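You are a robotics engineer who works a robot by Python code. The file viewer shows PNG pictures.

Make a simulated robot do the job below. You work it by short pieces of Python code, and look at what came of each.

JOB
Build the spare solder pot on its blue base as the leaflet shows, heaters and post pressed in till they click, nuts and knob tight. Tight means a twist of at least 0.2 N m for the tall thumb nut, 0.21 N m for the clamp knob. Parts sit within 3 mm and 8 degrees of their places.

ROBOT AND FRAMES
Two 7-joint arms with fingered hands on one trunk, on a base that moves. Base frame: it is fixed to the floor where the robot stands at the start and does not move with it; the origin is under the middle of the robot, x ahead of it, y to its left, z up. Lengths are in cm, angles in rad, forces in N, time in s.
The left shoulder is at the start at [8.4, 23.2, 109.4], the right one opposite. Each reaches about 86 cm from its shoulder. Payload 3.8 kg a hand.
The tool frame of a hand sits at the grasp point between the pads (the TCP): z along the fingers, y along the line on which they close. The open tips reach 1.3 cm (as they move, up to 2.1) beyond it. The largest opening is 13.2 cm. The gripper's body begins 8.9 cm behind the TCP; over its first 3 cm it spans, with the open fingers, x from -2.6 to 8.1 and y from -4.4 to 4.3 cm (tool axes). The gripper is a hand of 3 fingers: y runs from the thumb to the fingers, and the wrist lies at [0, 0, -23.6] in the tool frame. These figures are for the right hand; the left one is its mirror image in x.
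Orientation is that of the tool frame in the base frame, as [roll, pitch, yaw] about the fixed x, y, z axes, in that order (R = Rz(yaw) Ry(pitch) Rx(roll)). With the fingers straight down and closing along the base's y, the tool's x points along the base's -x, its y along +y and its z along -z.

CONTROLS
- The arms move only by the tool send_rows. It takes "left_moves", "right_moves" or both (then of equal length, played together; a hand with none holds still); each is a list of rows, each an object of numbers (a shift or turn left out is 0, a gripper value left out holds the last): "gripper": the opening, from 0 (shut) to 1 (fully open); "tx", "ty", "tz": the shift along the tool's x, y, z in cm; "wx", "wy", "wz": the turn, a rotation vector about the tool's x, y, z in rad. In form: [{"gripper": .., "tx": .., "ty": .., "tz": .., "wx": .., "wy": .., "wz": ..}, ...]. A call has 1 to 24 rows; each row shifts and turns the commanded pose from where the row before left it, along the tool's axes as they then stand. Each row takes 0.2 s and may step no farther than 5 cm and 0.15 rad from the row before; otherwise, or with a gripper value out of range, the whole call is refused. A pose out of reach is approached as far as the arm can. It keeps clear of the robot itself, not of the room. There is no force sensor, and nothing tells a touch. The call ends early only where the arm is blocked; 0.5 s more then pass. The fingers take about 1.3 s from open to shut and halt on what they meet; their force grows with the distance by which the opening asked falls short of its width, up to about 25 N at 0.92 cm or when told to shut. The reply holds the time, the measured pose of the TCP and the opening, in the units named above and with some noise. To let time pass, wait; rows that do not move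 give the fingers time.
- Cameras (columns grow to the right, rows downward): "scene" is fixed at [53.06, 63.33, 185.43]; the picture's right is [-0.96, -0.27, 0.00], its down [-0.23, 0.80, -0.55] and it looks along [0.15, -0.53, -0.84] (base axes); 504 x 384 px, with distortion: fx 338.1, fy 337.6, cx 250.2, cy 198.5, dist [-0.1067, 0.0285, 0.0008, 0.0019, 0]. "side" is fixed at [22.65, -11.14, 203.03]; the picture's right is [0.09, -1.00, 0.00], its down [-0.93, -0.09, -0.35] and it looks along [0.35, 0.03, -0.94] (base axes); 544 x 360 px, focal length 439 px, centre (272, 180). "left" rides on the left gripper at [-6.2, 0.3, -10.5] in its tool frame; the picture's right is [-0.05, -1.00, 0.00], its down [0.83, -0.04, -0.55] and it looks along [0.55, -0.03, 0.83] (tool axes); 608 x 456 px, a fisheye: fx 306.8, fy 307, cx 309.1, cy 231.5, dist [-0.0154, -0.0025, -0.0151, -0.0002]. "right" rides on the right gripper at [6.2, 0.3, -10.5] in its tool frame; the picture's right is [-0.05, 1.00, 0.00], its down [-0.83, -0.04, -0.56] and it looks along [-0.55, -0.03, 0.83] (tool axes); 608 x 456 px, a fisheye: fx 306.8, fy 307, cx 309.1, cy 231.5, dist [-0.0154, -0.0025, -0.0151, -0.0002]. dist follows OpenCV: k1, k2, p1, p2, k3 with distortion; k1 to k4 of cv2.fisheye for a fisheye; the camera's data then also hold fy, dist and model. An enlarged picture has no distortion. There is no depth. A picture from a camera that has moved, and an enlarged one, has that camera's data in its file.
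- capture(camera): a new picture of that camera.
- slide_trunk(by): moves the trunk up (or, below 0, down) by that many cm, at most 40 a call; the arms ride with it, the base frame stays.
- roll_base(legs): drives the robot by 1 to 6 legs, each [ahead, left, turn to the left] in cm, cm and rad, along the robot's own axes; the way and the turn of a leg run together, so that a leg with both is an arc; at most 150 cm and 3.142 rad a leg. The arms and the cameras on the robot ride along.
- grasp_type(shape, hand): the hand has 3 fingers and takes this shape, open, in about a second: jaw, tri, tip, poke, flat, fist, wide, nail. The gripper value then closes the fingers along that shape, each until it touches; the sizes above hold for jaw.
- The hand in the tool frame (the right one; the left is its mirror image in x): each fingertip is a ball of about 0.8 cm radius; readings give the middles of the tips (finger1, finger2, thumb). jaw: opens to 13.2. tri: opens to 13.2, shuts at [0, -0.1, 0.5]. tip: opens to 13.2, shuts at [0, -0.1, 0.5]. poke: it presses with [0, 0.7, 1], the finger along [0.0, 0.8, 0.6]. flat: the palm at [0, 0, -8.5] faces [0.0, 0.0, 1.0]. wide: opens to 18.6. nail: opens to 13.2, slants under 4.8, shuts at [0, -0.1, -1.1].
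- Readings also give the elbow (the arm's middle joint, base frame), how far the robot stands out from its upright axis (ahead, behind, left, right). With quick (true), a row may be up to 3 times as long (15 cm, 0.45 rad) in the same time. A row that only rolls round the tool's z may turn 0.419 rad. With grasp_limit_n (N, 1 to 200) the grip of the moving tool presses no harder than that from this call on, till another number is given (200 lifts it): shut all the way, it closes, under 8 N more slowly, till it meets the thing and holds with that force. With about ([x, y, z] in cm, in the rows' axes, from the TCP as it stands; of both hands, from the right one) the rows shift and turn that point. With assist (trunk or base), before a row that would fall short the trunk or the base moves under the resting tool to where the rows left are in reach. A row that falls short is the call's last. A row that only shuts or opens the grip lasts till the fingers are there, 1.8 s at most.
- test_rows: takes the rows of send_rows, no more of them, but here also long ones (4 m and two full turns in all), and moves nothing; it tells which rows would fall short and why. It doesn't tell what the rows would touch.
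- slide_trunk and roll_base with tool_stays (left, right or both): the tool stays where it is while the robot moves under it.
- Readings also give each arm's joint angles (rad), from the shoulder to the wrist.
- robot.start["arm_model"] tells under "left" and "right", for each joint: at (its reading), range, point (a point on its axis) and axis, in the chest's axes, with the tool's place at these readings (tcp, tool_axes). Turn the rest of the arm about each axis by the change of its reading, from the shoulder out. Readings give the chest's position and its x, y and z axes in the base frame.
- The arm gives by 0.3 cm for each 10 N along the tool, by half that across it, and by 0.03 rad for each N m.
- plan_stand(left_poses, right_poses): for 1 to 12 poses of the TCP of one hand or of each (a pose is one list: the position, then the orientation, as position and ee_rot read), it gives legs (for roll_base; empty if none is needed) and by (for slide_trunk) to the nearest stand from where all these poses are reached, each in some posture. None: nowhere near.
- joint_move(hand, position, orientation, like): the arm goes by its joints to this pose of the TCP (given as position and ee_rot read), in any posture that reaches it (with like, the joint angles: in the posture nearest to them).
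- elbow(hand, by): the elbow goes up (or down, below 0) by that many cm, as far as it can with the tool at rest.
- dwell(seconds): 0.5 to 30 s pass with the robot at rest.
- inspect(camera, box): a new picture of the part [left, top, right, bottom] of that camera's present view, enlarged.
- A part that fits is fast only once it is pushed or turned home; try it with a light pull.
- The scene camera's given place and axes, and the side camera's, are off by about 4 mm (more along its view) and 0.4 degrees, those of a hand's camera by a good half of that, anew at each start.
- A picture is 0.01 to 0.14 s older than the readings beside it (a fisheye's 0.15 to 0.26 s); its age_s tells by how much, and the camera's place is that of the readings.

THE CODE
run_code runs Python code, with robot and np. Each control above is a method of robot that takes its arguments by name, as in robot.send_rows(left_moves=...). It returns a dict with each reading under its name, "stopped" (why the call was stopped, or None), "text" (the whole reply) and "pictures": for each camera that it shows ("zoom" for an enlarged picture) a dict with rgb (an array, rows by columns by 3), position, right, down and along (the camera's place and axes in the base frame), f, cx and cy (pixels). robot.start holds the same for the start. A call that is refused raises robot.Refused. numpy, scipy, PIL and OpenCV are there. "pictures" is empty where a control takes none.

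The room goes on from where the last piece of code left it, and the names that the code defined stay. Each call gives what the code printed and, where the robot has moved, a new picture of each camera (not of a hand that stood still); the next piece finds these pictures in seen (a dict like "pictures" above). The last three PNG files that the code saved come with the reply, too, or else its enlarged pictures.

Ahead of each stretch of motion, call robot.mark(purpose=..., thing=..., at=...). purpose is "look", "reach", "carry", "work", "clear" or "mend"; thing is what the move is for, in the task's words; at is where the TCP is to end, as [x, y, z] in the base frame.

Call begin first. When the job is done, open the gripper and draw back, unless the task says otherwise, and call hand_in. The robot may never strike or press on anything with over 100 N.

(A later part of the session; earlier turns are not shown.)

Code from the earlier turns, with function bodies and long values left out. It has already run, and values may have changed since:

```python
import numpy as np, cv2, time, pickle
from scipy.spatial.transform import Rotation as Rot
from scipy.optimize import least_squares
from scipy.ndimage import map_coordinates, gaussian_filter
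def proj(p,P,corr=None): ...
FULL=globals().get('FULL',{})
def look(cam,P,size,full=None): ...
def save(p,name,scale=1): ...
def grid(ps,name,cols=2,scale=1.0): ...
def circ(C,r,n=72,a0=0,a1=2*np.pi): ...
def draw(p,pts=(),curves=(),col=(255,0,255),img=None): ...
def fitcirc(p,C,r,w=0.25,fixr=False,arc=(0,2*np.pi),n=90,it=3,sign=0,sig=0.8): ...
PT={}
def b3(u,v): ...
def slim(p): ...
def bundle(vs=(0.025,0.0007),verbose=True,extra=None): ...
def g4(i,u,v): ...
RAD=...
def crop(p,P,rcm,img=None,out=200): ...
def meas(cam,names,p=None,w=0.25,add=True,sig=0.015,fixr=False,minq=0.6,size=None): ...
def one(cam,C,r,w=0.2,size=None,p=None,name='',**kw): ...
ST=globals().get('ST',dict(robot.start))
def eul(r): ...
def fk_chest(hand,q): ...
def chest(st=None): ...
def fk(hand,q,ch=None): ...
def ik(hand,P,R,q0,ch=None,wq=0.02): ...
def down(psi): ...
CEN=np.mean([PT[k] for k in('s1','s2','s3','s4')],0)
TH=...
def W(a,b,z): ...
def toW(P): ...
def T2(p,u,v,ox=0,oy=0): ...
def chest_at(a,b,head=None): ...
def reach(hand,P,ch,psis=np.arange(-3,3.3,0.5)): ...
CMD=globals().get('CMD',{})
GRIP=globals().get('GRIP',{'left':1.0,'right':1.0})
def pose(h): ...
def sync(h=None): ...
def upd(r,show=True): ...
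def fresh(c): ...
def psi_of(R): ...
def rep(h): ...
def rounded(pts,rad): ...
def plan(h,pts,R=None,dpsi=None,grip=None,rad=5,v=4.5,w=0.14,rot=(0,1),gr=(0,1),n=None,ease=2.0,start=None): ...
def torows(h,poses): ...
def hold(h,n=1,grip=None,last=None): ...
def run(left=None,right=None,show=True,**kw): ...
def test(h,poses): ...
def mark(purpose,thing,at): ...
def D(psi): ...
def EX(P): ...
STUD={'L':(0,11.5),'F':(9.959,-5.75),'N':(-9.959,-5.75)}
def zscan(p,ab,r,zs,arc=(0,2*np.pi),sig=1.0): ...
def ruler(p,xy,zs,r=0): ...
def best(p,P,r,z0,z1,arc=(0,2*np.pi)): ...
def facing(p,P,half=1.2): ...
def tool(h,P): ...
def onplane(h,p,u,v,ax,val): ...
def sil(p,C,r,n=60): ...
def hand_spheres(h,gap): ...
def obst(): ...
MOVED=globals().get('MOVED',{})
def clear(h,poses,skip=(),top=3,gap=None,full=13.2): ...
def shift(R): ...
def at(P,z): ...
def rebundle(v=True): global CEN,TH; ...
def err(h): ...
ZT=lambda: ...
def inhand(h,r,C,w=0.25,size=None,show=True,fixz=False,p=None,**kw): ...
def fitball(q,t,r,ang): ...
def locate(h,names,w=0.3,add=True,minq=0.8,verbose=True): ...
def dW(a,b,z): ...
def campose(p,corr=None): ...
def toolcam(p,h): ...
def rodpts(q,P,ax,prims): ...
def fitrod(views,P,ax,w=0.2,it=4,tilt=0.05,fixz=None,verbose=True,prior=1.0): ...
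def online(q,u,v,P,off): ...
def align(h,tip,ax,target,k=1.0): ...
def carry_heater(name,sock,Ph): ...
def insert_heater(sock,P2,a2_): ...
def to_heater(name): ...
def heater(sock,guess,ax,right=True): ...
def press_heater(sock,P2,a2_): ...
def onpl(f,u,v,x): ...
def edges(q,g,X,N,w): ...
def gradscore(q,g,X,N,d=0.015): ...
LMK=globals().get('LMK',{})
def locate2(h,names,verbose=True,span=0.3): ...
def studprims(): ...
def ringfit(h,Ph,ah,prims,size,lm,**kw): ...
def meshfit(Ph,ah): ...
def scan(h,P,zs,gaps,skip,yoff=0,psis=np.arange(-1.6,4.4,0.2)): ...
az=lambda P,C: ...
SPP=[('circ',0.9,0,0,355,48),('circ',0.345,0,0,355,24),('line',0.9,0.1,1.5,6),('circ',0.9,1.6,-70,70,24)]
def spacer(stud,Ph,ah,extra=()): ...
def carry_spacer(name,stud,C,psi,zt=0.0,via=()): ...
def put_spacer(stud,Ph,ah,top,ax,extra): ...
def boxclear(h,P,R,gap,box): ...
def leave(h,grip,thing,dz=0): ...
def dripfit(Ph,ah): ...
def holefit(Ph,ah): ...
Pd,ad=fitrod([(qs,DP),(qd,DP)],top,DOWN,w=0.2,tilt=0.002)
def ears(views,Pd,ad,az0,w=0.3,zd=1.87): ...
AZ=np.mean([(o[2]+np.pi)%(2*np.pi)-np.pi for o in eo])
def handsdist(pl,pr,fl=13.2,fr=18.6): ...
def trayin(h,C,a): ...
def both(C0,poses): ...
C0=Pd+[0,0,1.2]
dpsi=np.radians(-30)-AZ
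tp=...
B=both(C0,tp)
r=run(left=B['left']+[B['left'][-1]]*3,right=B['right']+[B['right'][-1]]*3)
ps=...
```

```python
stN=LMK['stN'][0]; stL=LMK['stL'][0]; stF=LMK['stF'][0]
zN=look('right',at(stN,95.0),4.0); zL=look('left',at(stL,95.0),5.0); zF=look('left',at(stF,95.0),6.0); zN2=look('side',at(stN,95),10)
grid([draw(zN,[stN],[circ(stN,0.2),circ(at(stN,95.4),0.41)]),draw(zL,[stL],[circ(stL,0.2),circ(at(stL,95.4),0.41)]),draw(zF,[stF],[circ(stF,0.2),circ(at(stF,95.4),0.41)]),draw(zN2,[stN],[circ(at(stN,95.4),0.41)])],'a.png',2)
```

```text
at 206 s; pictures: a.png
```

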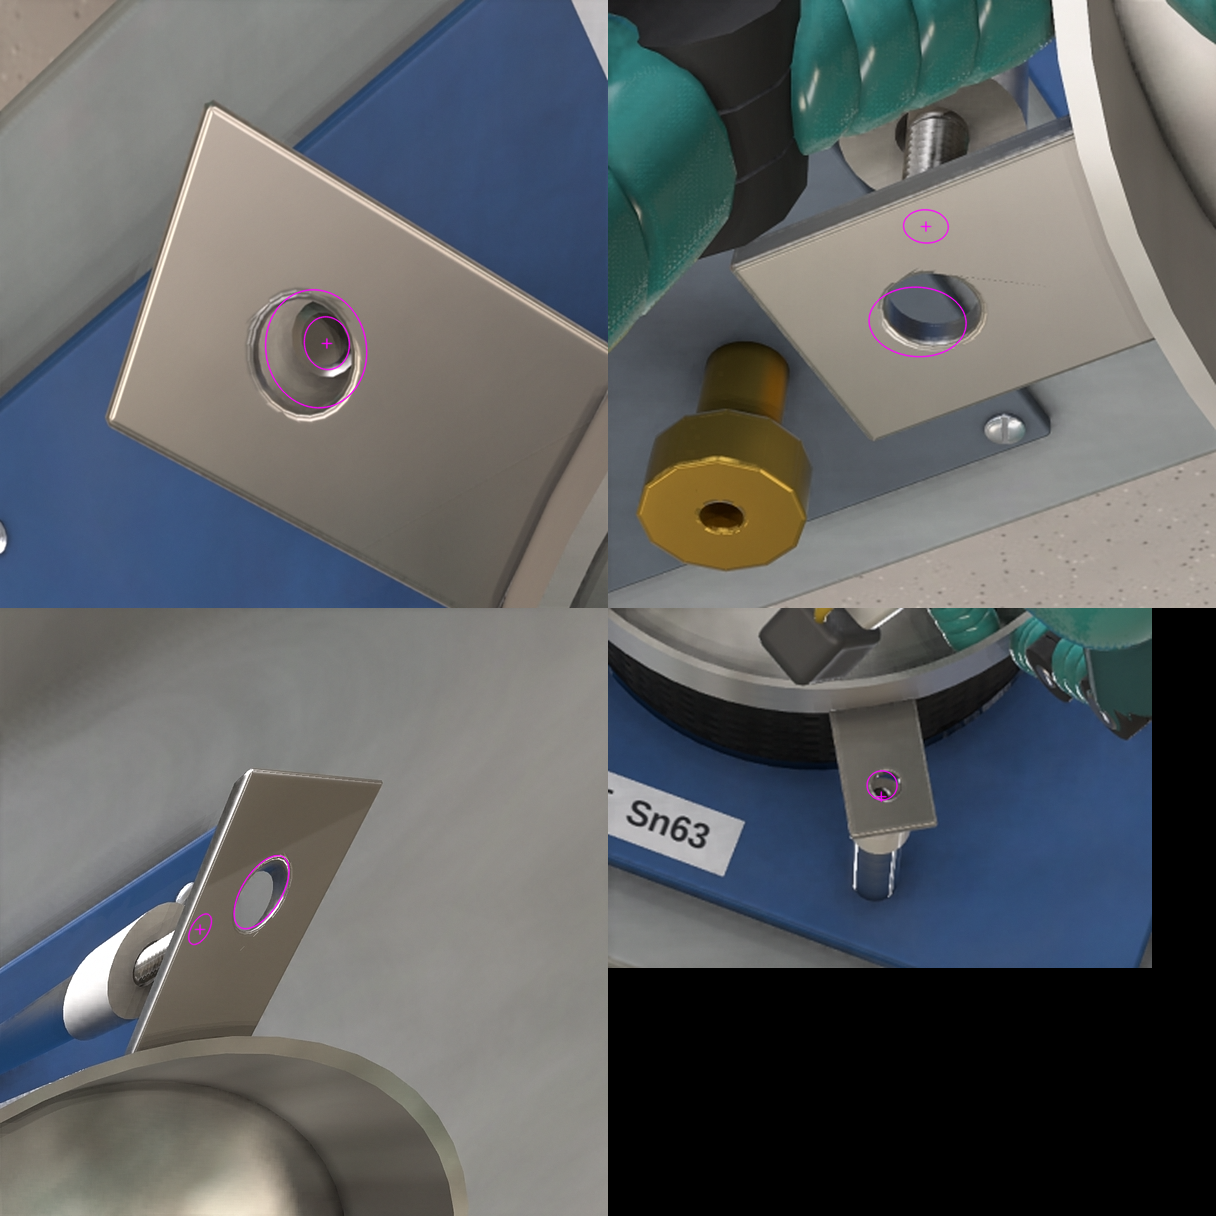

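```python
print({k:toW(v).round(2).tolist() for k,v in PT.items()})
print(RAD)
print(LMK['Hs1'][1], LMK['stF'][1], LMK['stFb'][1], SPP)
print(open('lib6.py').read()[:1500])
```

```text
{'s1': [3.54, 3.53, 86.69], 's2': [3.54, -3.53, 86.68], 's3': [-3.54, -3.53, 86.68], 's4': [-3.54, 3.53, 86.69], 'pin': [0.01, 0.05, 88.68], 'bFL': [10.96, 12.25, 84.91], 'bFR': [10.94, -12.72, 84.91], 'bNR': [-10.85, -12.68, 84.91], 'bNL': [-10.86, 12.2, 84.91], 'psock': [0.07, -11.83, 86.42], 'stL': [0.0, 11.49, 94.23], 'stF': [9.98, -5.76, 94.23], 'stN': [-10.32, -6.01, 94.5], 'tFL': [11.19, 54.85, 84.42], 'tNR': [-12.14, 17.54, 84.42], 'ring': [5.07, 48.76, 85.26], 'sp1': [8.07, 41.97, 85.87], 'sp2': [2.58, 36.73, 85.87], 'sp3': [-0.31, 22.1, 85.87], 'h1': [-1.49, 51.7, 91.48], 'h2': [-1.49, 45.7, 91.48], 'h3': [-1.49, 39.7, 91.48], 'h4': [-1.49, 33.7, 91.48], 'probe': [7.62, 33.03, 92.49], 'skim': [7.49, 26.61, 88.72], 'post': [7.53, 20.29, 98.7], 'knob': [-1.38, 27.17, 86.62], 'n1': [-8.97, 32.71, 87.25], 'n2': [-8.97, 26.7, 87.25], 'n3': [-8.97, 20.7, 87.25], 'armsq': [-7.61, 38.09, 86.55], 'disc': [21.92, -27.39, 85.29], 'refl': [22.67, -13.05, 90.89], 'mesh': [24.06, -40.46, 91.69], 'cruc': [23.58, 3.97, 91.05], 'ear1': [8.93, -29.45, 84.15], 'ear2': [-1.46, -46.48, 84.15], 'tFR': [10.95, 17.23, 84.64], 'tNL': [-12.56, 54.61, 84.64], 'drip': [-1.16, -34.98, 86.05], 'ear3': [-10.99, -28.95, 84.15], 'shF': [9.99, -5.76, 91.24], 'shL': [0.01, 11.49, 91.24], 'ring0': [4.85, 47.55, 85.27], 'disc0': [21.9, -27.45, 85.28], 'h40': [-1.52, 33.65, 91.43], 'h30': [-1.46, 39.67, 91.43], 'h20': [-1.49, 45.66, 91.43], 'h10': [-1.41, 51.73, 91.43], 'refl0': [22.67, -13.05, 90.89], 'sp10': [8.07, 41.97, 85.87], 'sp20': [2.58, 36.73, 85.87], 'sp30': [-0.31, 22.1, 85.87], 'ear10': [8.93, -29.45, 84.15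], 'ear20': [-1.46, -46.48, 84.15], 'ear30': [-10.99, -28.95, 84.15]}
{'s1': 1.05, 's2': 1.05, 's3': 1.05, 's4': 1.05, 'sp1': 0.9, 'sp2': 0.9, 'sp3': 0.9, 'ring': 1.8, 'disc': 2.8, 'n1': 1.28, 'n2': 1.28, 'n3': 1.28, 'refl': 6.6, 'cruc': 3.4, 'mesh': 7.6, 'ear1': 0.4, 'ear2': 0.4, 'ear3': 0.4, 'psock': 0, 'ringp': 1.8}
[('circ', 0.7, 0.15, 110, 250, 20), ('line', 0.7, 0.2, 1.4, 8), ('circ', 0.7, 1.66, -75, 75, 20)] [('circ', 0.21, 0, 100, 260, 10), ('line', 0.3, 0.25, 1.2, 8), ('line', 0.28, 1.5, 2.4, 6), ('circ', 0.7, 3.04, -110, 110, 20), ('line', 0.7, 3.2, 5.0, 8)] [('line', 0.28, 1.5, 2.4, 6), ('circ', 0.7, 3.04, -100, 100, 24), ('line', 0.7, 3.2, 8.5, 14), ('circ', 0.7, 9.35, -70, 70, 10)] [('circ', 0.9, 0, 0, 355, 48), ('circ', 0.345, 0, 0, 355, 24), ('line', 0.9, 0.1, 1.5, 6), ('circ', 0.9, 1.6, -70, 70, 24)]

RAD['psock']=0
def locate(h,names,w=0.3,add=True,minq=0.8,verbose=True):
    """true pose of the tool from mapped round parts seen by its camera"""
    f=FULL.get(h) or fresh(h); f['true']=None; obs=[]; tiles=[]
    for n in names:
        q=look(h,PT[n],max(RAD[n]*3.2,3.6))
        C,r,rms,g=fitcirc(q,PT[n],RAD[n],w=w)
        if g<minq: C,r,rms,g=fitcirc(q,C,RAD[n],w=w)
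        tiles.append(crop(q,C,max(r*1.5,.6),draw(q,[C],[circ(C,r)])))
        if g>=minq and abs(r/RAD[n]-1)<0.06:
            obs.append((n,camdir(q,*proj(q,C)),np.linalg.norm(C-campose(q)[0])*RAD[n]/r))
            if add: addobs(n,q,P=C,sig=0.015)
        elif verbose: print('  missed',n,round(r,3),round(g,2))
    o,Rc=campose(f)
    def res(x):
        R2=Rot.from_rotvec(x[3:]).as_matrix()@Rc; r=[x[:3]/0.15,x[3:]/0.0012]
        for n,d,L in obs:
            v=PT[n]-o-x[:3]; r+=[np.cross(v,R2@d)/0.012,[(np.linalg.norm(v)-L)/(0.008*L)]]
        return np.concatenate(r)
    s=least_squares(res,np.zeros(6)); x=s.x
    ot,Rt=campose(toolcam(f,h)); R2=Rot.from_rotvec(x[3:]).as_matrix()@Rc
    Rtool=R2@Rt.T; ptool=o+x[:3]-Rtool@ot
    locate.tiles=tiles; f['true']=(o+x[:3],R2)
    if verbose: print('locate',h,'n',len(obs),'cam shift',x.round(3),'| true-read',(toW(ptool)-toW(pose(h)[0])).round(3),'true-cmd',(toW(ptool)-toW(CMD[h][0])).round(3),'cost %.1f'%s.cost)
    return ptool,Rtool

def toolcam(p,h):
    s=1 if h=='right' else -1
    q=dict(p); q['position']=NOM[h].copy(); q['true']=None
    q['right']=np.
at 206 s; pictures: none, as the robot has not moved
```

```python
tl=[]
for h,names in (('left',['bFL','pin','n3','n2']),('right',['bNR','pin'])):
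    for n in names:
        q=look(h,PT[n],3.5); tl.append(draw(q,[PT[n]],[circ(PT[n],{'bFL':.4,'bNR':.4,'pin':.8}.get(n,1.28))]))
grid(tl,'a.png',3,0.7)
for k in 'LFN': LMK['sp'+k]=(at(LMK['st'+k][0],92.85),[('circ',0.9,0,-120,120,30),('line',0.9,0.1,1.5,8),('circ',0.9,1.6,-70,70,20)],4,0.8)
ptL,RtL=locate2('left',['Hs1','Hs2','Hs3','Hs4','spF']); t1=locate2.tiles
ptR,RtR=locate2('right',['Hs1','Hs2','Hs3','Hs4']); t2=locate2.tiles
grid(t1+t2,'b.png',5,0.5)
```

```text
out of view spF
locate left  Hs1 9/56 Hs2 5/56 Hs3 53/56 Hs4 26/56 shift [ 0.068 -0.017 -0.03   0.    -0.    -0.   ] true-cmd [ 0.081 -0.164 -0.042]
locate right  Hs1 53/56 Hs2 3/56 Hs3 2/56 Hs4 3/56 shift [-0.03  -0.049  0.074  0.    -0.    -0.   ] true-cmd [-0.012  0.006  0.043]
at 206 s; pictures: a.png, b.png
```

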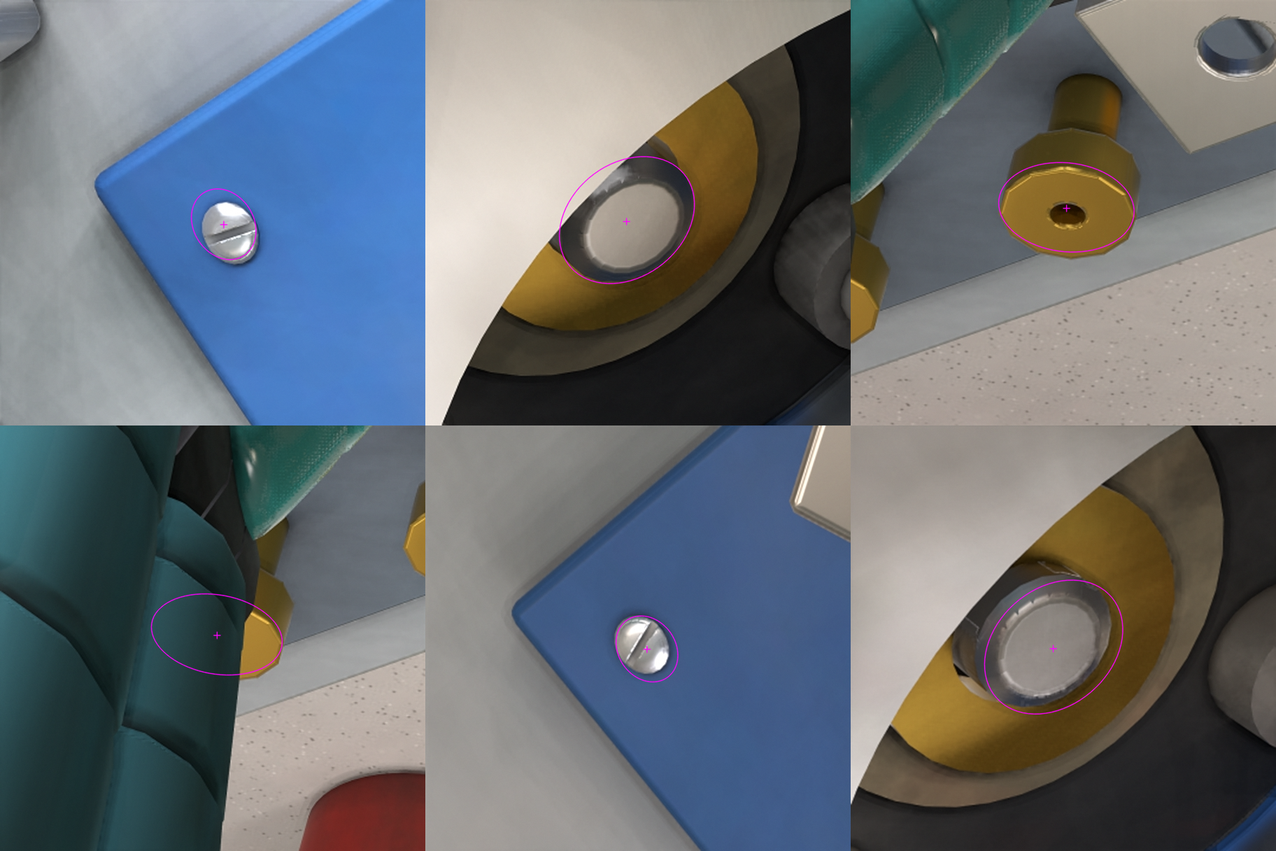

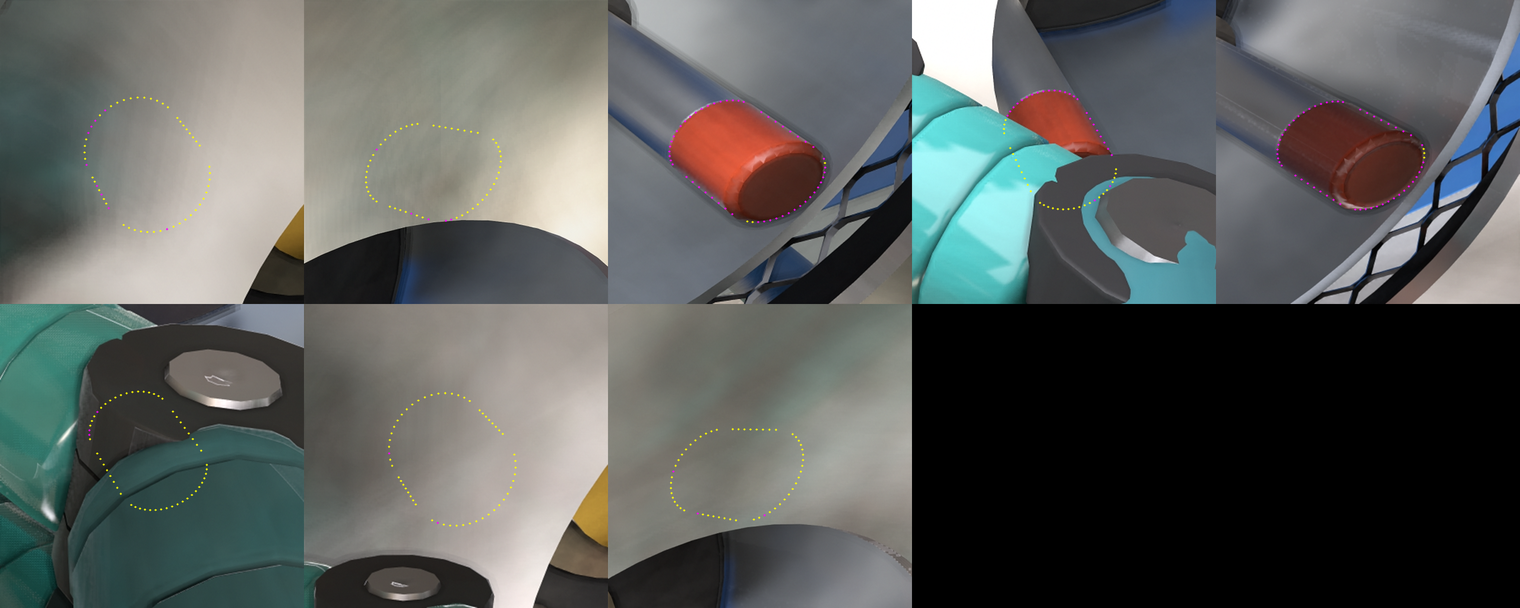

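```python
LMK['pin']=(W(0,0,88.68),[('circ',0.55,0,0,355,36)],3.5,0)
for n in ('bFL','bNR','bFR','bNL'): LMK[n]=(PT[n],[('circ',0.33,0,0,355,30)],3.5,0)
for n in ('n1','n2','n3'): LMK[n]=(PT[n],[('circ',1.27,0.03,110,250,20),('circ',0.33,0,0,355,16),('line',0.6,2.0,2.8,6),('circ',0.6,2.97,-70,70,12)],4,0.8)
LMK['spF']=(at(LMK['stF'][0],92.85),[('circ',0.9,0,-100,100,30),('line',0.9,0.1,1.5,8),('circ',0.9,1.6,-70,70,20)],6,2.5)
LMK['stNt']=(LMK['stN'][0],[('circ',0.2,0,-90,90,20)],3,0)
ptL,RtL=locate2('left',['Hs3','spF','pin','bFL','n3']); t1=locate2.tiles
ptR,RtR=locate2('right',['Hs1','pin','bNR']); t2=locate2.tiles
grid(t1+t2,'b.png',4,0.6)
zN=look('right',at(stN,95.0),4.0); zL=look('left',at(stL,95.0),5.0); zF=look('left',at(stF,95.0),6.0)
tl=[]
for q,st in ((zN,stN),(zL,stL),(zF,stF)):
    C,r,e,g=fitcirc(q,at(st,95.4),0.41,w=0.2); C,r,e,g=fitcirc(q,C,r,w=0.08)
    print((toW(C)-toW(st)).round(3),round(r,3),round(e,3),g, 'cam',toW(campose(q)[0]).round(2))
    tl.append(draw(q,[st],[circ(st,0.2),circ(C,r)]))
grid(tl,'a.png',3,0.8)
```

```text
out of view spF
locate left  Hs3 50/56 pin 27/36 bFL 23/30 n3 45/60 shift [ 0.065  0.026 -0.004 -0.003 -0.002 -0.   ] true-cmd [ 0.09  -0.148 -0.036]
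locate right  Hs1 50/56 pin 19/36 bNR 23/30 shift [ 0.055 -0.022 -0.028  0.001 -0.    -0.001] true-cmd [ 0.061  0.058 -0.061]
[ 0.045 -0.12   1.185] 0.404 0.01 0.8444444444444444 cam [ -9.79  -4.63 107.68]
[ 0.222 -0.207  1.185] 0.42 0.015 1.0 cam [ 10.2    4.88 107.34]
[ 0.039 -0.002  1.185] 0.402 0.017 0.9111111111111111 cam [ 10.2    4.88 107.34]
at 206 s; pictures: b.png, a.png
```

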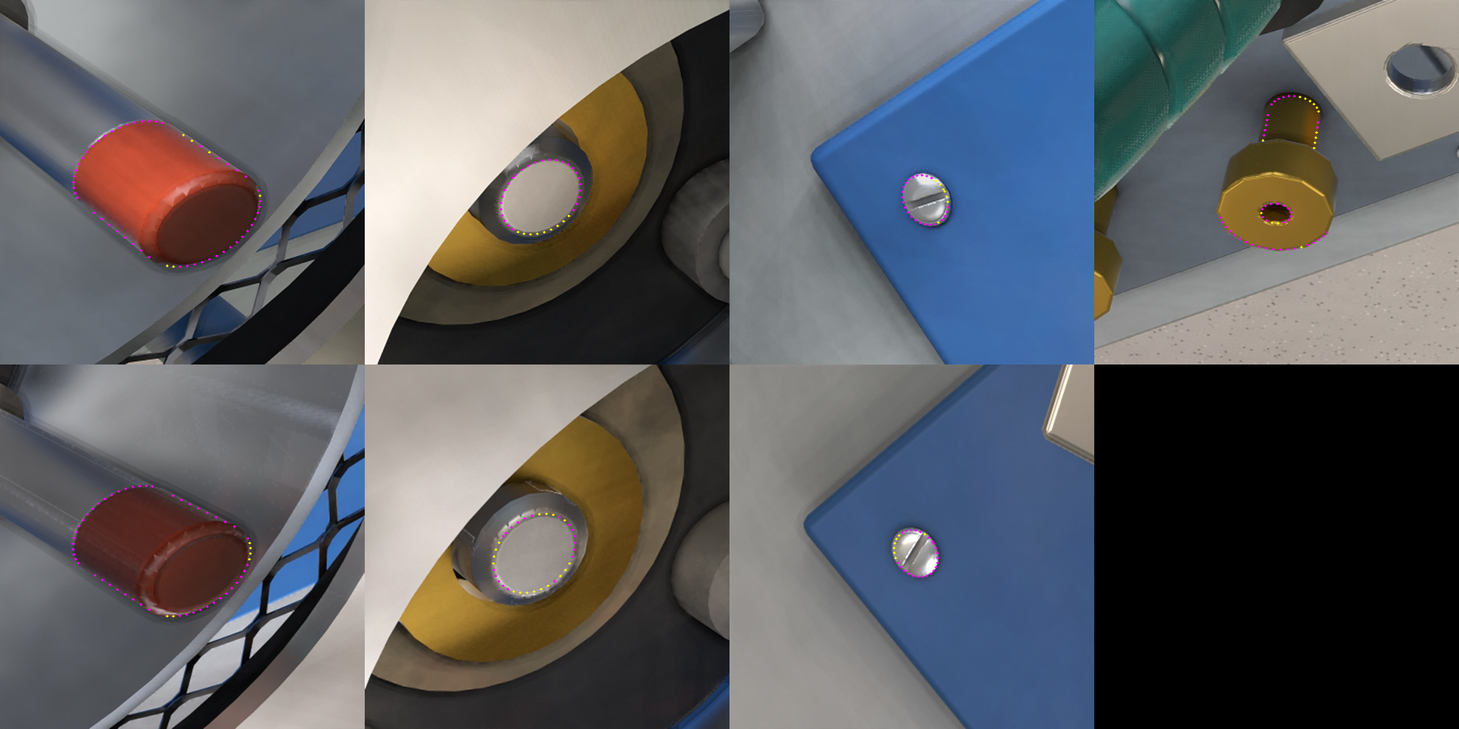

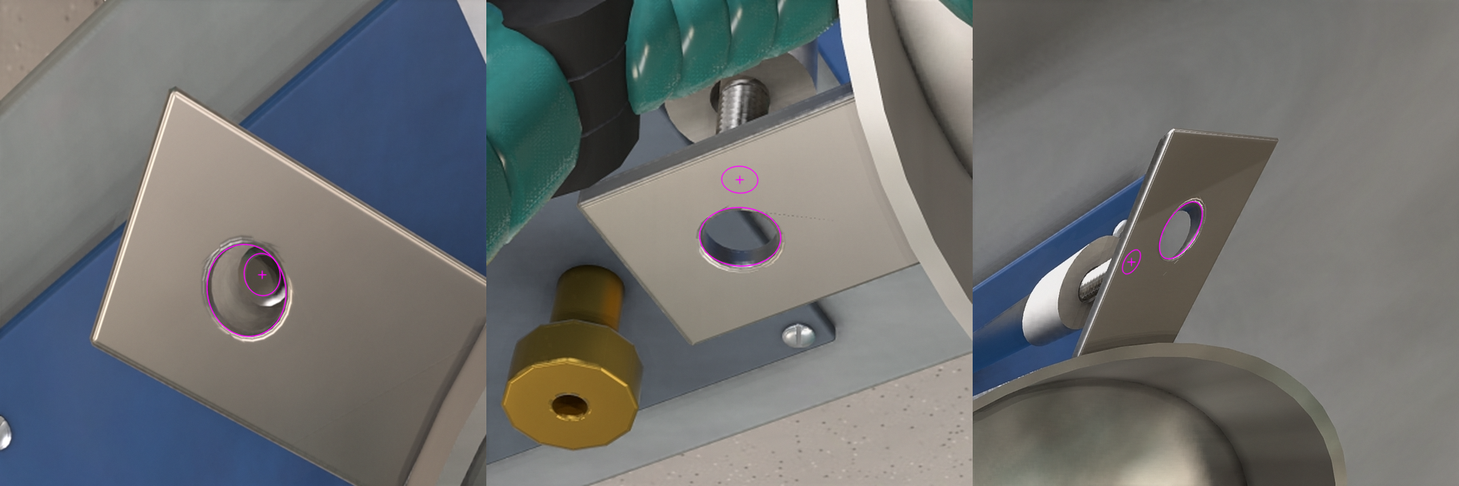

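```python
def traypose(C0,az0,verbose=True,tiles=True):
    """joint fit of rim, centre hole and ear holes in both hand cameras"""
    V=[]
    for h in('left','right'):
        V.append((FULL[h],'rim'))
        V.append((look(h,C0-[0,0,1],19),'rim'))
    ear={'N':('right',4.0,4*np.pi/3),'L':('left',5.0,0.),'F':('left',6.0,-2*np.pi/3)}
    for k,(h,s,_) in ear.items(): V.append((look(h,at(LMK['st'+k][0],C0[2]-2.2),s),k))
    V=[v for v in V if v[0] is not FULL['left'] and v[0] is not FULL['right']]
    G=[gaussian_filter(q['rgb'].astype(float),(0.9,0.9,0)) for q,_ in V]
    Rw=Rot.from_euler('z',TH).as_matrix()
    def model(x,k):
        R=Rw@Rot.from_rotvec(x[3:6]).as_matrix(); C=C0+Rw@x[:3]
        if k=='rim':
            X=np.vstack([circ([0,0,0],9.0,120),circ([0,0,0],9.25,120),circ([0,0,-1.87],4.5,60)]); N=X*[1,1,0]
        else:
            a,b=STUD[k]; N=circ([0,0,0],1,40); X=np.array([a,b,-1.92])+N*0.41
        N=N/np.linalg.norm(N,axis=1,keepdims=True); return C+X@R.T,N@R.T
    x=np.zeros(6); x[5]=az0
    for w in(0.2,0.12,0.08,0.05):
        E=[edges(q,g,*model(x,k),min(w,0.12) if k=='rim' else w) for (q,k),g in zip(V,G)]; WT=np.concatenate([e[2] for e in E])
        def raw(x): return np.concatenate([((proj(q,model(x,k)[0])-e)*n).sum(1) for (q,k),(e,n,wt) in zip(V,E)])
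        def res(x):
            r=raw(x)/max(0.015,w/5); return np.r_[np.sign(r)*np.sqrt(np.log1p(r*r))*WT,x[:3]/0.5,x[3:]/0.05]
        x=least_squares(res,x,x_scale=[1,1,1,.1,.1,.1]).x
    rr=raw(x); good=(np.abs(rr)<0.035)&(WT>0.3); k0=0; traypose.tiles=[]
    for q,k in V:
        X,_=model(x,k); im=q['rgb'].copy()
        for (a,b),gd in zip(proj(q,X),good[k0:k0+len(X)]): cv2.circle(im,(int((a-.5)*16),int((b-.5)*16)),20,(255,0,255) if gd else(255,255,0),-1,cv2.LINE_AA,4)
        print(k,q['cam'],good[k0:k0+len(X)].sum(),len(X)); k0+=len(X); traypose.tiles.append(im)
    R=Rot.from_rotvec(x[3:6]).as_matrix()
    print('tray',(toW(C0)+x[:3]).round(3),'rot',x[3:].round(4))
    for k in 'LFN':
        a,b=STUD[k]; print(' ear',k,(toW(C0)+x[:3]+R@[a,b,-1.92]-[a,b,0]).round(3))
    return C0+Rw@x[:3],Rw@x[3:]
Ct,wt_=traypose(W(0.05,-0.12,97.2),0)
grid(traypose.tiles,'a.png',3,0.8)
```

```text
rim left 228 300
rim right 227 300
N right 39 40
L left 29 40
F left 36 40
tray [ 0.041 -0.105 97.179] rot [-0.0057  0.0001  0.0013]
 ear L [ 0.026 -0.116 95.194]
 ear F [ 0.048 -0.103 95.29 ]
 ear N [ 0.048 -0.128 95.292]
at 206 s; pictures: a.png
```

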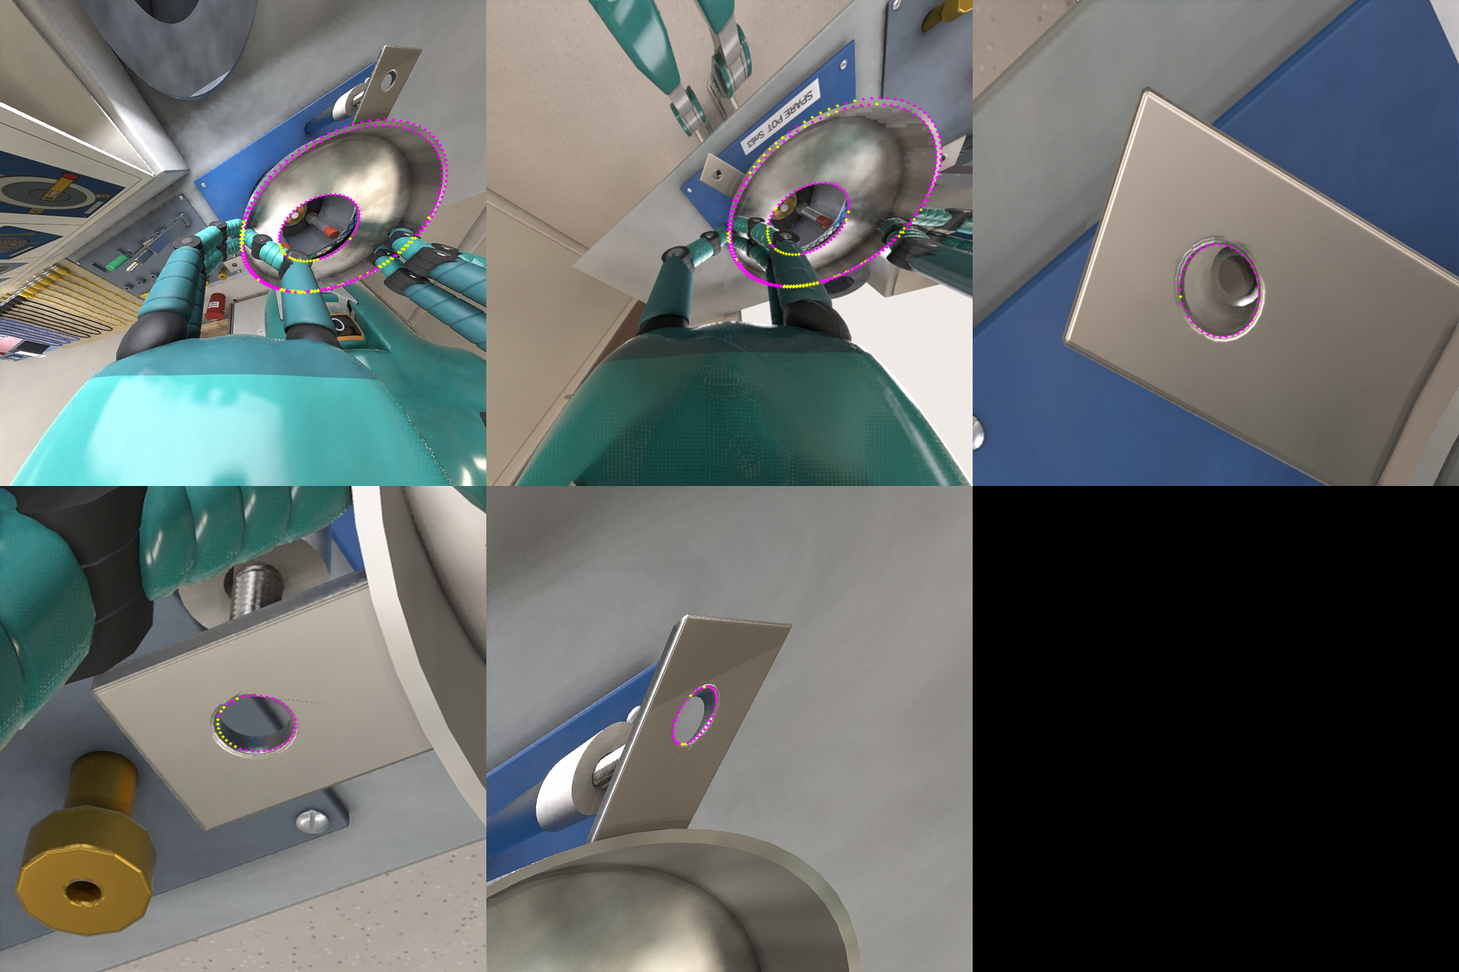

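```python
def traymove(C0,d,rv,n,ease=True):
    u=(np.arange(1,n+1)/n); 
    if ease: u=0.5-0.5*np.cos(np.pi*u)
    return both(C0,[(C0+np.array(d)*t,Rot.from_rotvec(np.array(rv)*t).as_matrix(),None) for t in u])
d=W(0,0,96.62)-Ct; d[:2]*=0.9
pl=traymove(Ct,d,-wt_*0.9,3)
print(type(pl), pl.keys() if isinstance(pl,dict) else len(pl))
L,R_=(pl['left'],pl['right']) if isinstance(pl,dict) else pl
print(L[-1],R_[-1])
mark('carry','drip tray',L[-1][0]-[0,0,1.6])
run(left=L+[L[-1]]*2,right=R_+[R_[-1]]*2)
for c in('left','right'): fresh(c)
ptL,RtL=locate2('left',['Hs3','pin','bFL','n3']); ptR,RtR=locate2('right',['Hs1','pin','bNR'])
Ct,wt_=traypose(W(0,0,96.62),0)
grid(traypose.tiles[2:],'a.png',3,0.8)
```

```text
<class 'dict'> dict_keys(['left', 'right'])
(array([69.9464, -1.123 , 96.4785]), array([[-0.701 ,  0.7132,  0.0014],
       [ 0.7132,  0.7009,  0.0049],
       [ 0.0025,  0.0045, -1.    ]]), 0) (array([ 56.853 , -13.9823,  96.5423]), array([[-0.701 ,  0.7132,  0.0014],
       [ 0.7132,  0.7009,  0.0049],
       [ 0.0025,  0.0045, -1.    ]]), 0)
left W[ 4.53  7.64 96.65] psi -0.528 tilt [0.0026 0.0025] gap 0.03 | meas-cmd W[-0.01 -0.39  0.17] rot [-0.0024 -0.0011 -0.0035] | q [ 2.18  0.93 -1.3   1.81 -1.29  1.63 -0.72] t 207.8
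right W[-4.77 -7.89 96.52] psi -0.522 tilt [-0.0018 -0.0004] gap 0.03 | meas-cmd W[-0.11 -0.05 -0.02] rot [-0.0053  0.0033  0.0025] | q [ 2.17  1.11 -1.22  2.2   1.94 -1.6   0.56] t 207.8
locate left  Hs3 51/56 pin 33/36 bFL 22/30 n3 50/60 shift [ 0.008  0.049  0.03  -0.002 -0.002  0.002] true-cmd [ 0.142 -0.209  0.013]
locate right  Hs1 50/56 pin 22/36 bNR 24/30 shift [ 0.135  0.055 -0.093  0.001 -0.    -0.001] true-cmd [ 0.057  0.076 -0.03 ]
rim left 227 300
rim right 224 300
N right 25 40
L left 31 40
F left 29 40
tray [-0.017  0.002 96.641] rot [-0.0071 -0.0039 -0.0026]
 ear L [ 0.021 -0.011 94.64 ]
 ear F [-0.024 -0.037 94.801]
 ear N [-0.024  0.015 94.723]
at 208 s; pictures: scene, right, left, side, a.png
```

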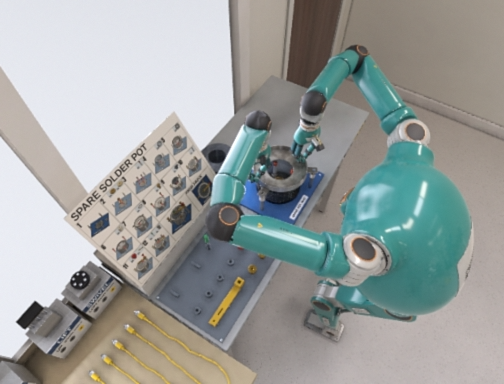

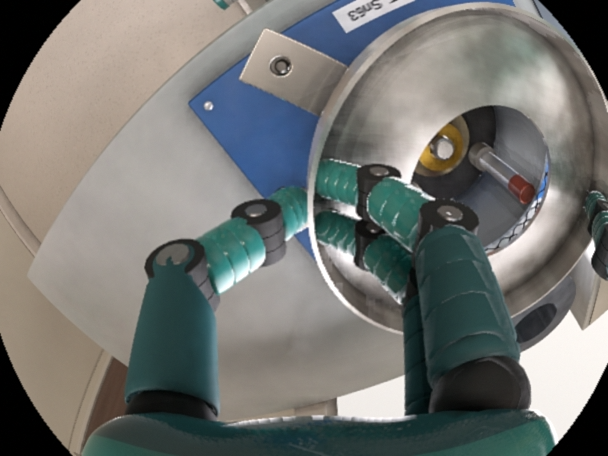

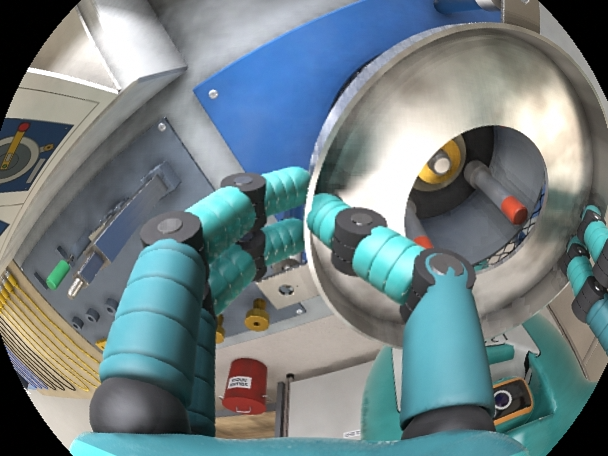

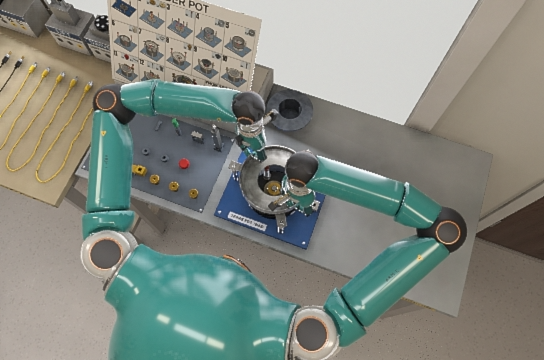

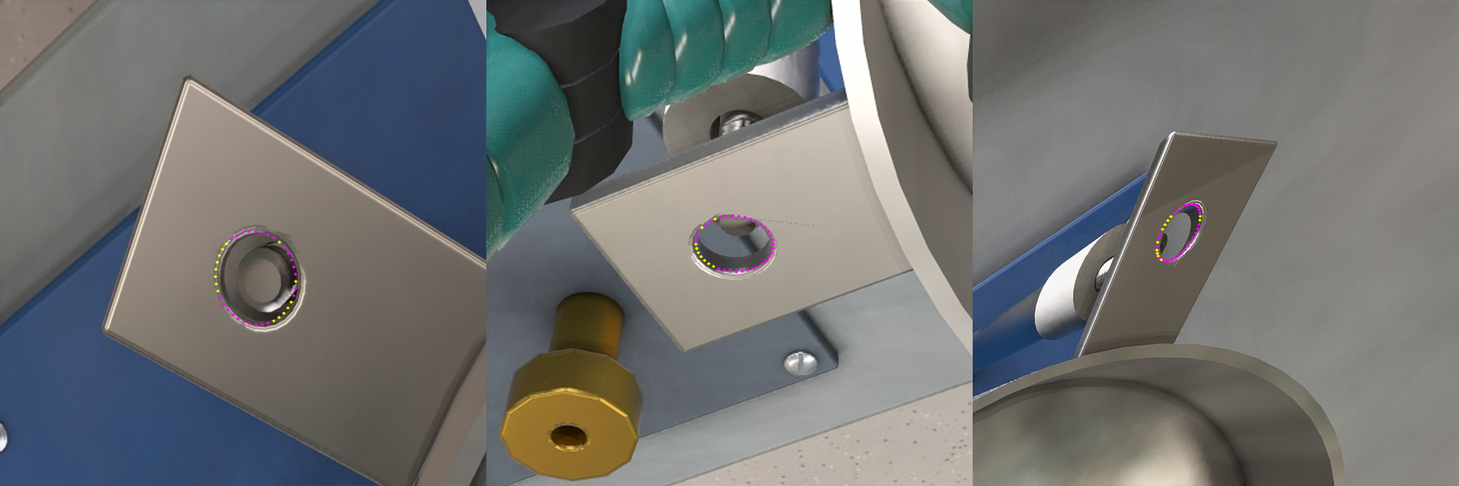

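```python
pl=traymove(Ct,np.array([0,0,-1.62])+dW(0.01,0.01,0),[0,0,0],6)
L,R_=pl['left'],pl['right']
run(left=L+[L[-1]]*2,right=R_+[R_[-1]]*2)
for c in('left','right'): fresh(c)
ptL,RtL=locate2('left',['Hs3','pin','bFL','n3']); ptR,RtR=locate2('right',['Hs1','pin','bNR'])
Ct,wt_=traypose(W(0,0,95.05),0)
grid(traypose.tiles[2:],'a.png',3,0.8)
```

```text
left W[ 4.62  7.77 94.96] psi -0.523 tilt [0.0004 0.0004] gap 0.02 | meas-cmd W[ 0.07 -0.28  0.1 ] rot [-0.0045  0.001   0.0015] | q [ 2.15  0.92 -1.31  1.83 -1.32  1.61 -0.71] t 209.5
right W[-4.73 -7.73 95.02] psi -0.522 tilt [-0.0018 -0.0004] gap 0.03 | meas-cmd W[-0.08  0.11  0.1 ] rot [-0.0053  0.0033  0.0025] | q [ 2.14  1.1  -1.24  2.22  1.9  -1.58  0.56] t 209.5
locate left  Hs3 30/56 pin 30/36 bFL 23/30 n3 44/60 shift [ 0.028  0.061 -0.057 -0.002 -0.001  0.001] true-cmd [ 0.132 -0.17   0.027]
locate right  Hs1 36/56 pin 25/36 bNR 25/30 shift [ 0.227 -0.003  0.041  0.    -0.    -0.   ] true-cmd [ 0.068  0.094 -0.047]
rim left 237 300
rim right 228 300
N right 33 40
L left 32 40
F left 23 40
tray [ 0.011  0.008 95.064] rot [-0.0065 -0.0023 -0.0001]
 ear L [ 0.017 -0.004 93.07 ]
 ear F [ 0.015 -0.005 93.204]
 ear N [ 0.015 -0.003 93.158]
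at 210 s; pictures: scene, right, left, side, a.png
```

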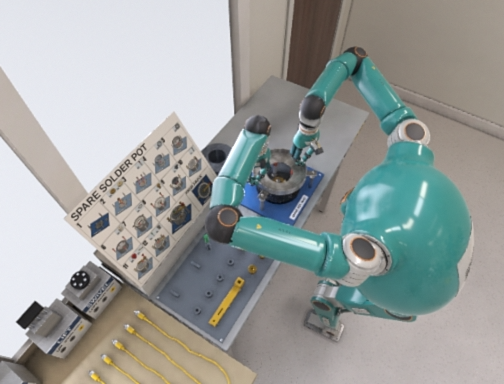

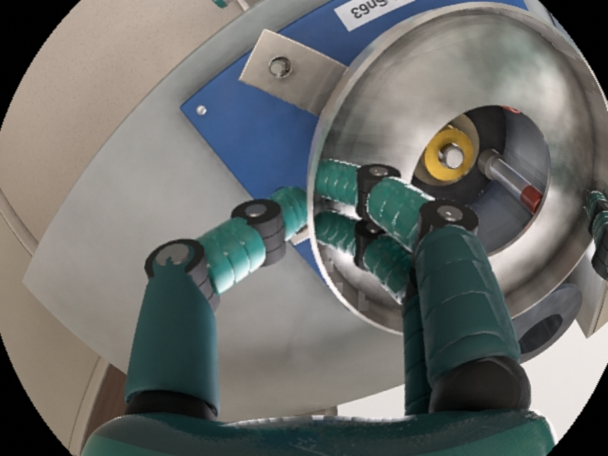

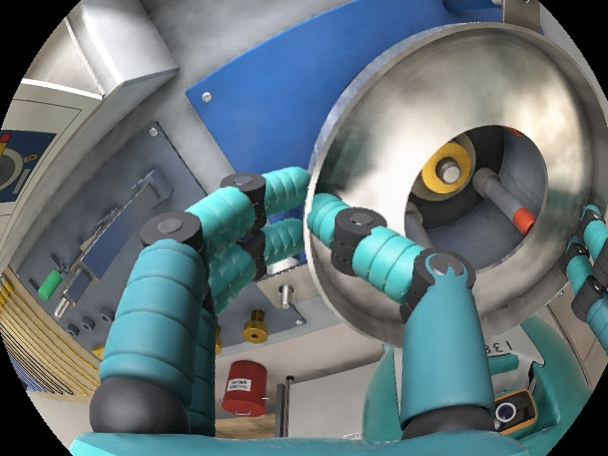

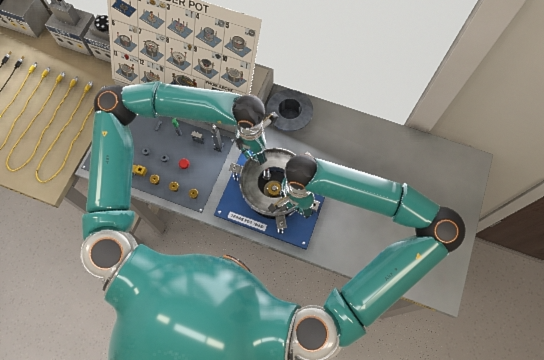

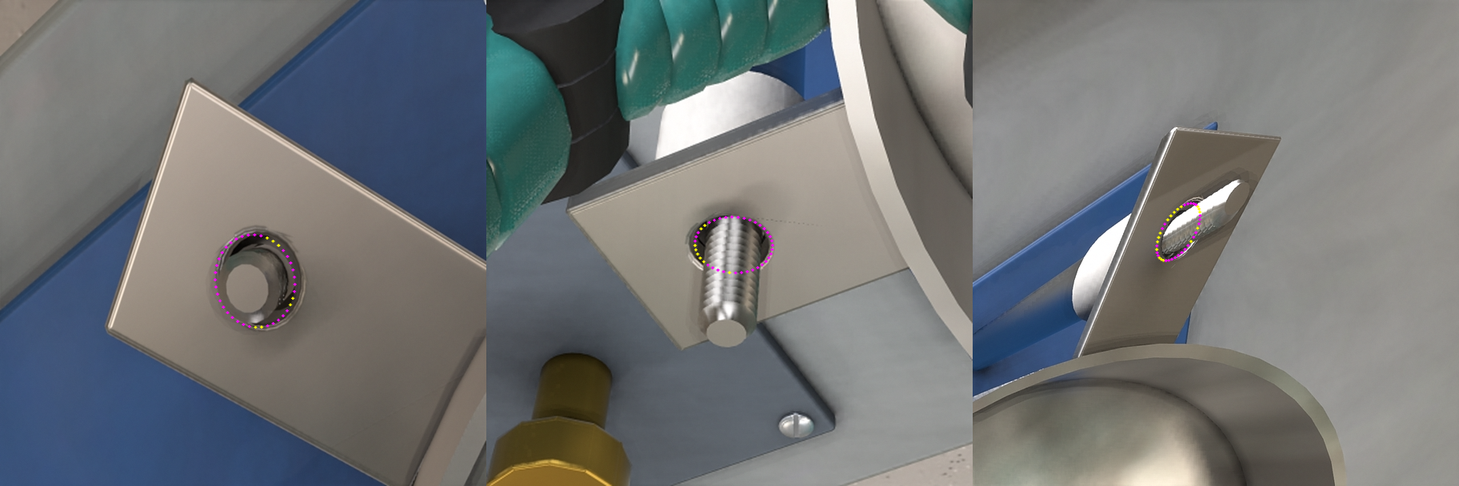

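```python
MOVED['drip']=(0,0,9.25,95.05)
for k,(a,b) in STUD.items(): MOVED['ear'+k]=(a,b,1.7,93.15)
print({k:v for k,v in MOVED.items()})
pL,RL=CMD['left']; pR,RR=CMD['right']
oL=hold('left',1,0.17); oR=hold('right',1,0.125)
tgt=at(PT['n3'],90.3)+dW(0.19,0,0)
pl=plan('left',[at(pL,99.5),at(tgt,99.0),tgt],R=D(np.pi/2),grip=0.29,rad=4,rot=(0.08,0.9),gr=(0.2,0.7),start=oL[-1])
pr=plan('right',[at(pR,100.0),W(0,-28,99.5)],R=D(np.pi/2),grip=1.0,rad=3,rot=(0.12,1),gr=(0.4,1),start=oR[-1],n=len(pl))
print(len(pl),clear('left',pl[2:]),clear('right',pr[2:],full=18.6),handsdist(pl,pr))
print([toW(p[0]).round(1).tolist() for p in pl[:5]],[toW(p[0]).round(1).tolist() for p in pr[:6]])
test('left',pl); test('right',pr)
print(max(np.linalg.norm(Rot.from_matrix(a[1].T@b[1]).as_rotvec()) for a,b in zip(pr,pr[1:])))
```

```text
{'disc': (0, 0, 2.8, np.float64(86.87971002339815)), 'ring': (0, 0, 1.8, np.float64(87.87971002339815)), 'h4': (-1.49, 33.7, 1.05, 85.5), 's2': (3.535, -3.535, 0.7, 92.7), 'h3': (np.float64(-1.4900000000000038), np.float64(39.7), 1.05, 85.5), 's3': (-3.535, -3.535, 0.7, 92.8), 'h2': (np.float64(-1.4899999999999967), np.float64(45.7), 1.05, 85.5), 's1': (3.535, 3.535, 0.7, 92.8), 'h1': (np.float64(-1.490000000000002), np.float64(51.7), 1.05, 85.5), 's4': (-3.535, 3.535, 0.7, 92.8), 'refl': (0, 0, 6.85, 91.9), 'mesh': (0, 0, 8.0, 92.7), 'sp2': None, 'spF': (9.96, -5.75, 0.9, 92.85), 'sp1': None, 'spN': (-9.96, -5.75, 0.9, 92.85), 'sp3': None, 'spL': (0, 11.5, 0.9, 92.85), 'drip': (0, 0, 9.25, 95.05), 'earL': (0, 11.5, 1.7, 93.15), 'earF': (9.959, -5.75, 1.7, 93.15), 'earN': (-9.959, -5.75, 1.7, 93.15)}
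21 [('drip', (1.42, 0)), ('n3', (2.13, 18)), ('mesh', (3.77, 0))] [('drip', (1.15, 0)), ('mesh', (3.5, 0)), ('s3', (3.71, 0))] 7.0
[[4.6, 8.0, 95.2], [4.5, 8.1, 96.4], [4.2, 8.4, 97.8], [3.4, 9.1, 98.9], [2.4, 10.1, 99.3]] [[-4.6, -7.8, 95.2], [-4.6, -7.8, 96.2], [-4.6, -7.9, 97.5], [-4.6, -8.2, 98.7], [-4.4, -9.1, 99.6], [-4.1, -10.3, 99.9]]
left 21 rows: every row is in reach
left fingertips at the last pose, as now bent (base frame): [[60.1, 15.7, 89.8], [59.4, 13.4, 89.9], [61.0, 14.2, 90.0]]
right 21 rows: every row is in reach
right fingertips at the last pose, as now bent (base frame): [[54.8, -35.5, 99.0], [55.4, -33.2, 99.0], [56.6, -34.8, 99.1]]
0.12533185418829101
at 210 s; pictures: scene, side
```

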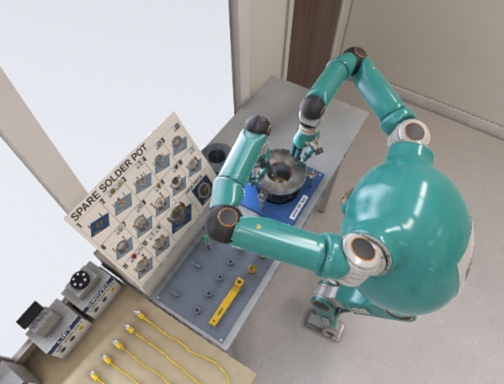

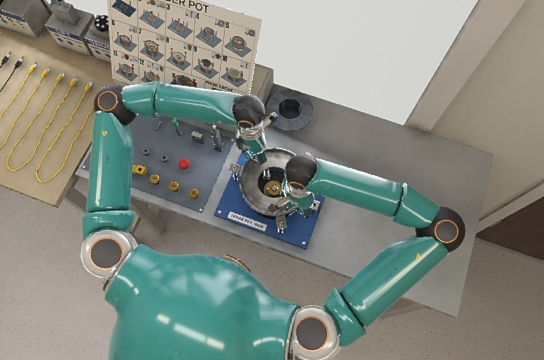

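```python
def polyfit_(q,C,R,n,zs=(0,),ang=None,w=0.0,step=1.0):
    """turn of a regular n-gon (corner radius R) round C that best fits the edges; angle of a corner in W"""
    g=gaussian_filter(q['rgb'].astype(float),(1.0,1.0,0)); best=[]
    for a0 in np.radians(np.arange(0,360/n,step)):
        X,N=polypts(C,R,n,a0,zs); best.append((gradscore(q,g,X,N,0.02),a0))
    best.sort(reverse=True); return best[0][1],best[0][0]/np.mean([b[0] for b in best])
def polypts(C,R,n,a0,zs=(0,),m=7):
    X=[];N=[]
    for z in zs:
        for i in range(n):
            a=TH+a0+2*np.pi*i/n; b=a+2*np.pi/n; A=np.array([np.cos(a),np.sin(a),0])*R; B=np.array([np.cos(b),np.sin(b),0])*R
            for t in np.linspace(0.04,0.96,m): X.append(C+A+(B-A)*t-[0,0,z]); N.append((A+B)/np.linalg.norm(A+B))
    return np.array(X),np.array(N)
def poly(C,R,n,a0): return circ(C,R,n,TH+a0,TH+a0+2*np.pi)
q=look('left',PT['n3']-[0,0,1.2],3.6)
for R in(1.22,1.26,1.3,1.34): print(R,polyfit_(q,PT['n3'],R,12,zs=(0.03,)))
a0,_=polyfit_(q,PT['n3'],1.3,12,zs=(0.03,))
save(draw(q,[],[poly(PT['n3']-[0,0,0.03],1.3,12,a0),poly(PT['n3']-[0,0,1.0],1.3,12,a0),circ(PT['n3']-[0,0,2.97],0.6)]),'a.png',1.5); save(q,'b.png',1.5)
```

```text
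1.22 (np.float64(0.20943951023931956), np.float64(1.0462223028124118))
1.26 (np.float64(0.47123889803846897), np.float64(1.0396306468171903))
1.3 (np.float64(0.05235987755982989), np.float64(1.0577431158083261))
1.34 (np.float64(0.5061454830783556), np.float64(1.0632785931308153))
at 210 s; pictures: a.png, b.png
```

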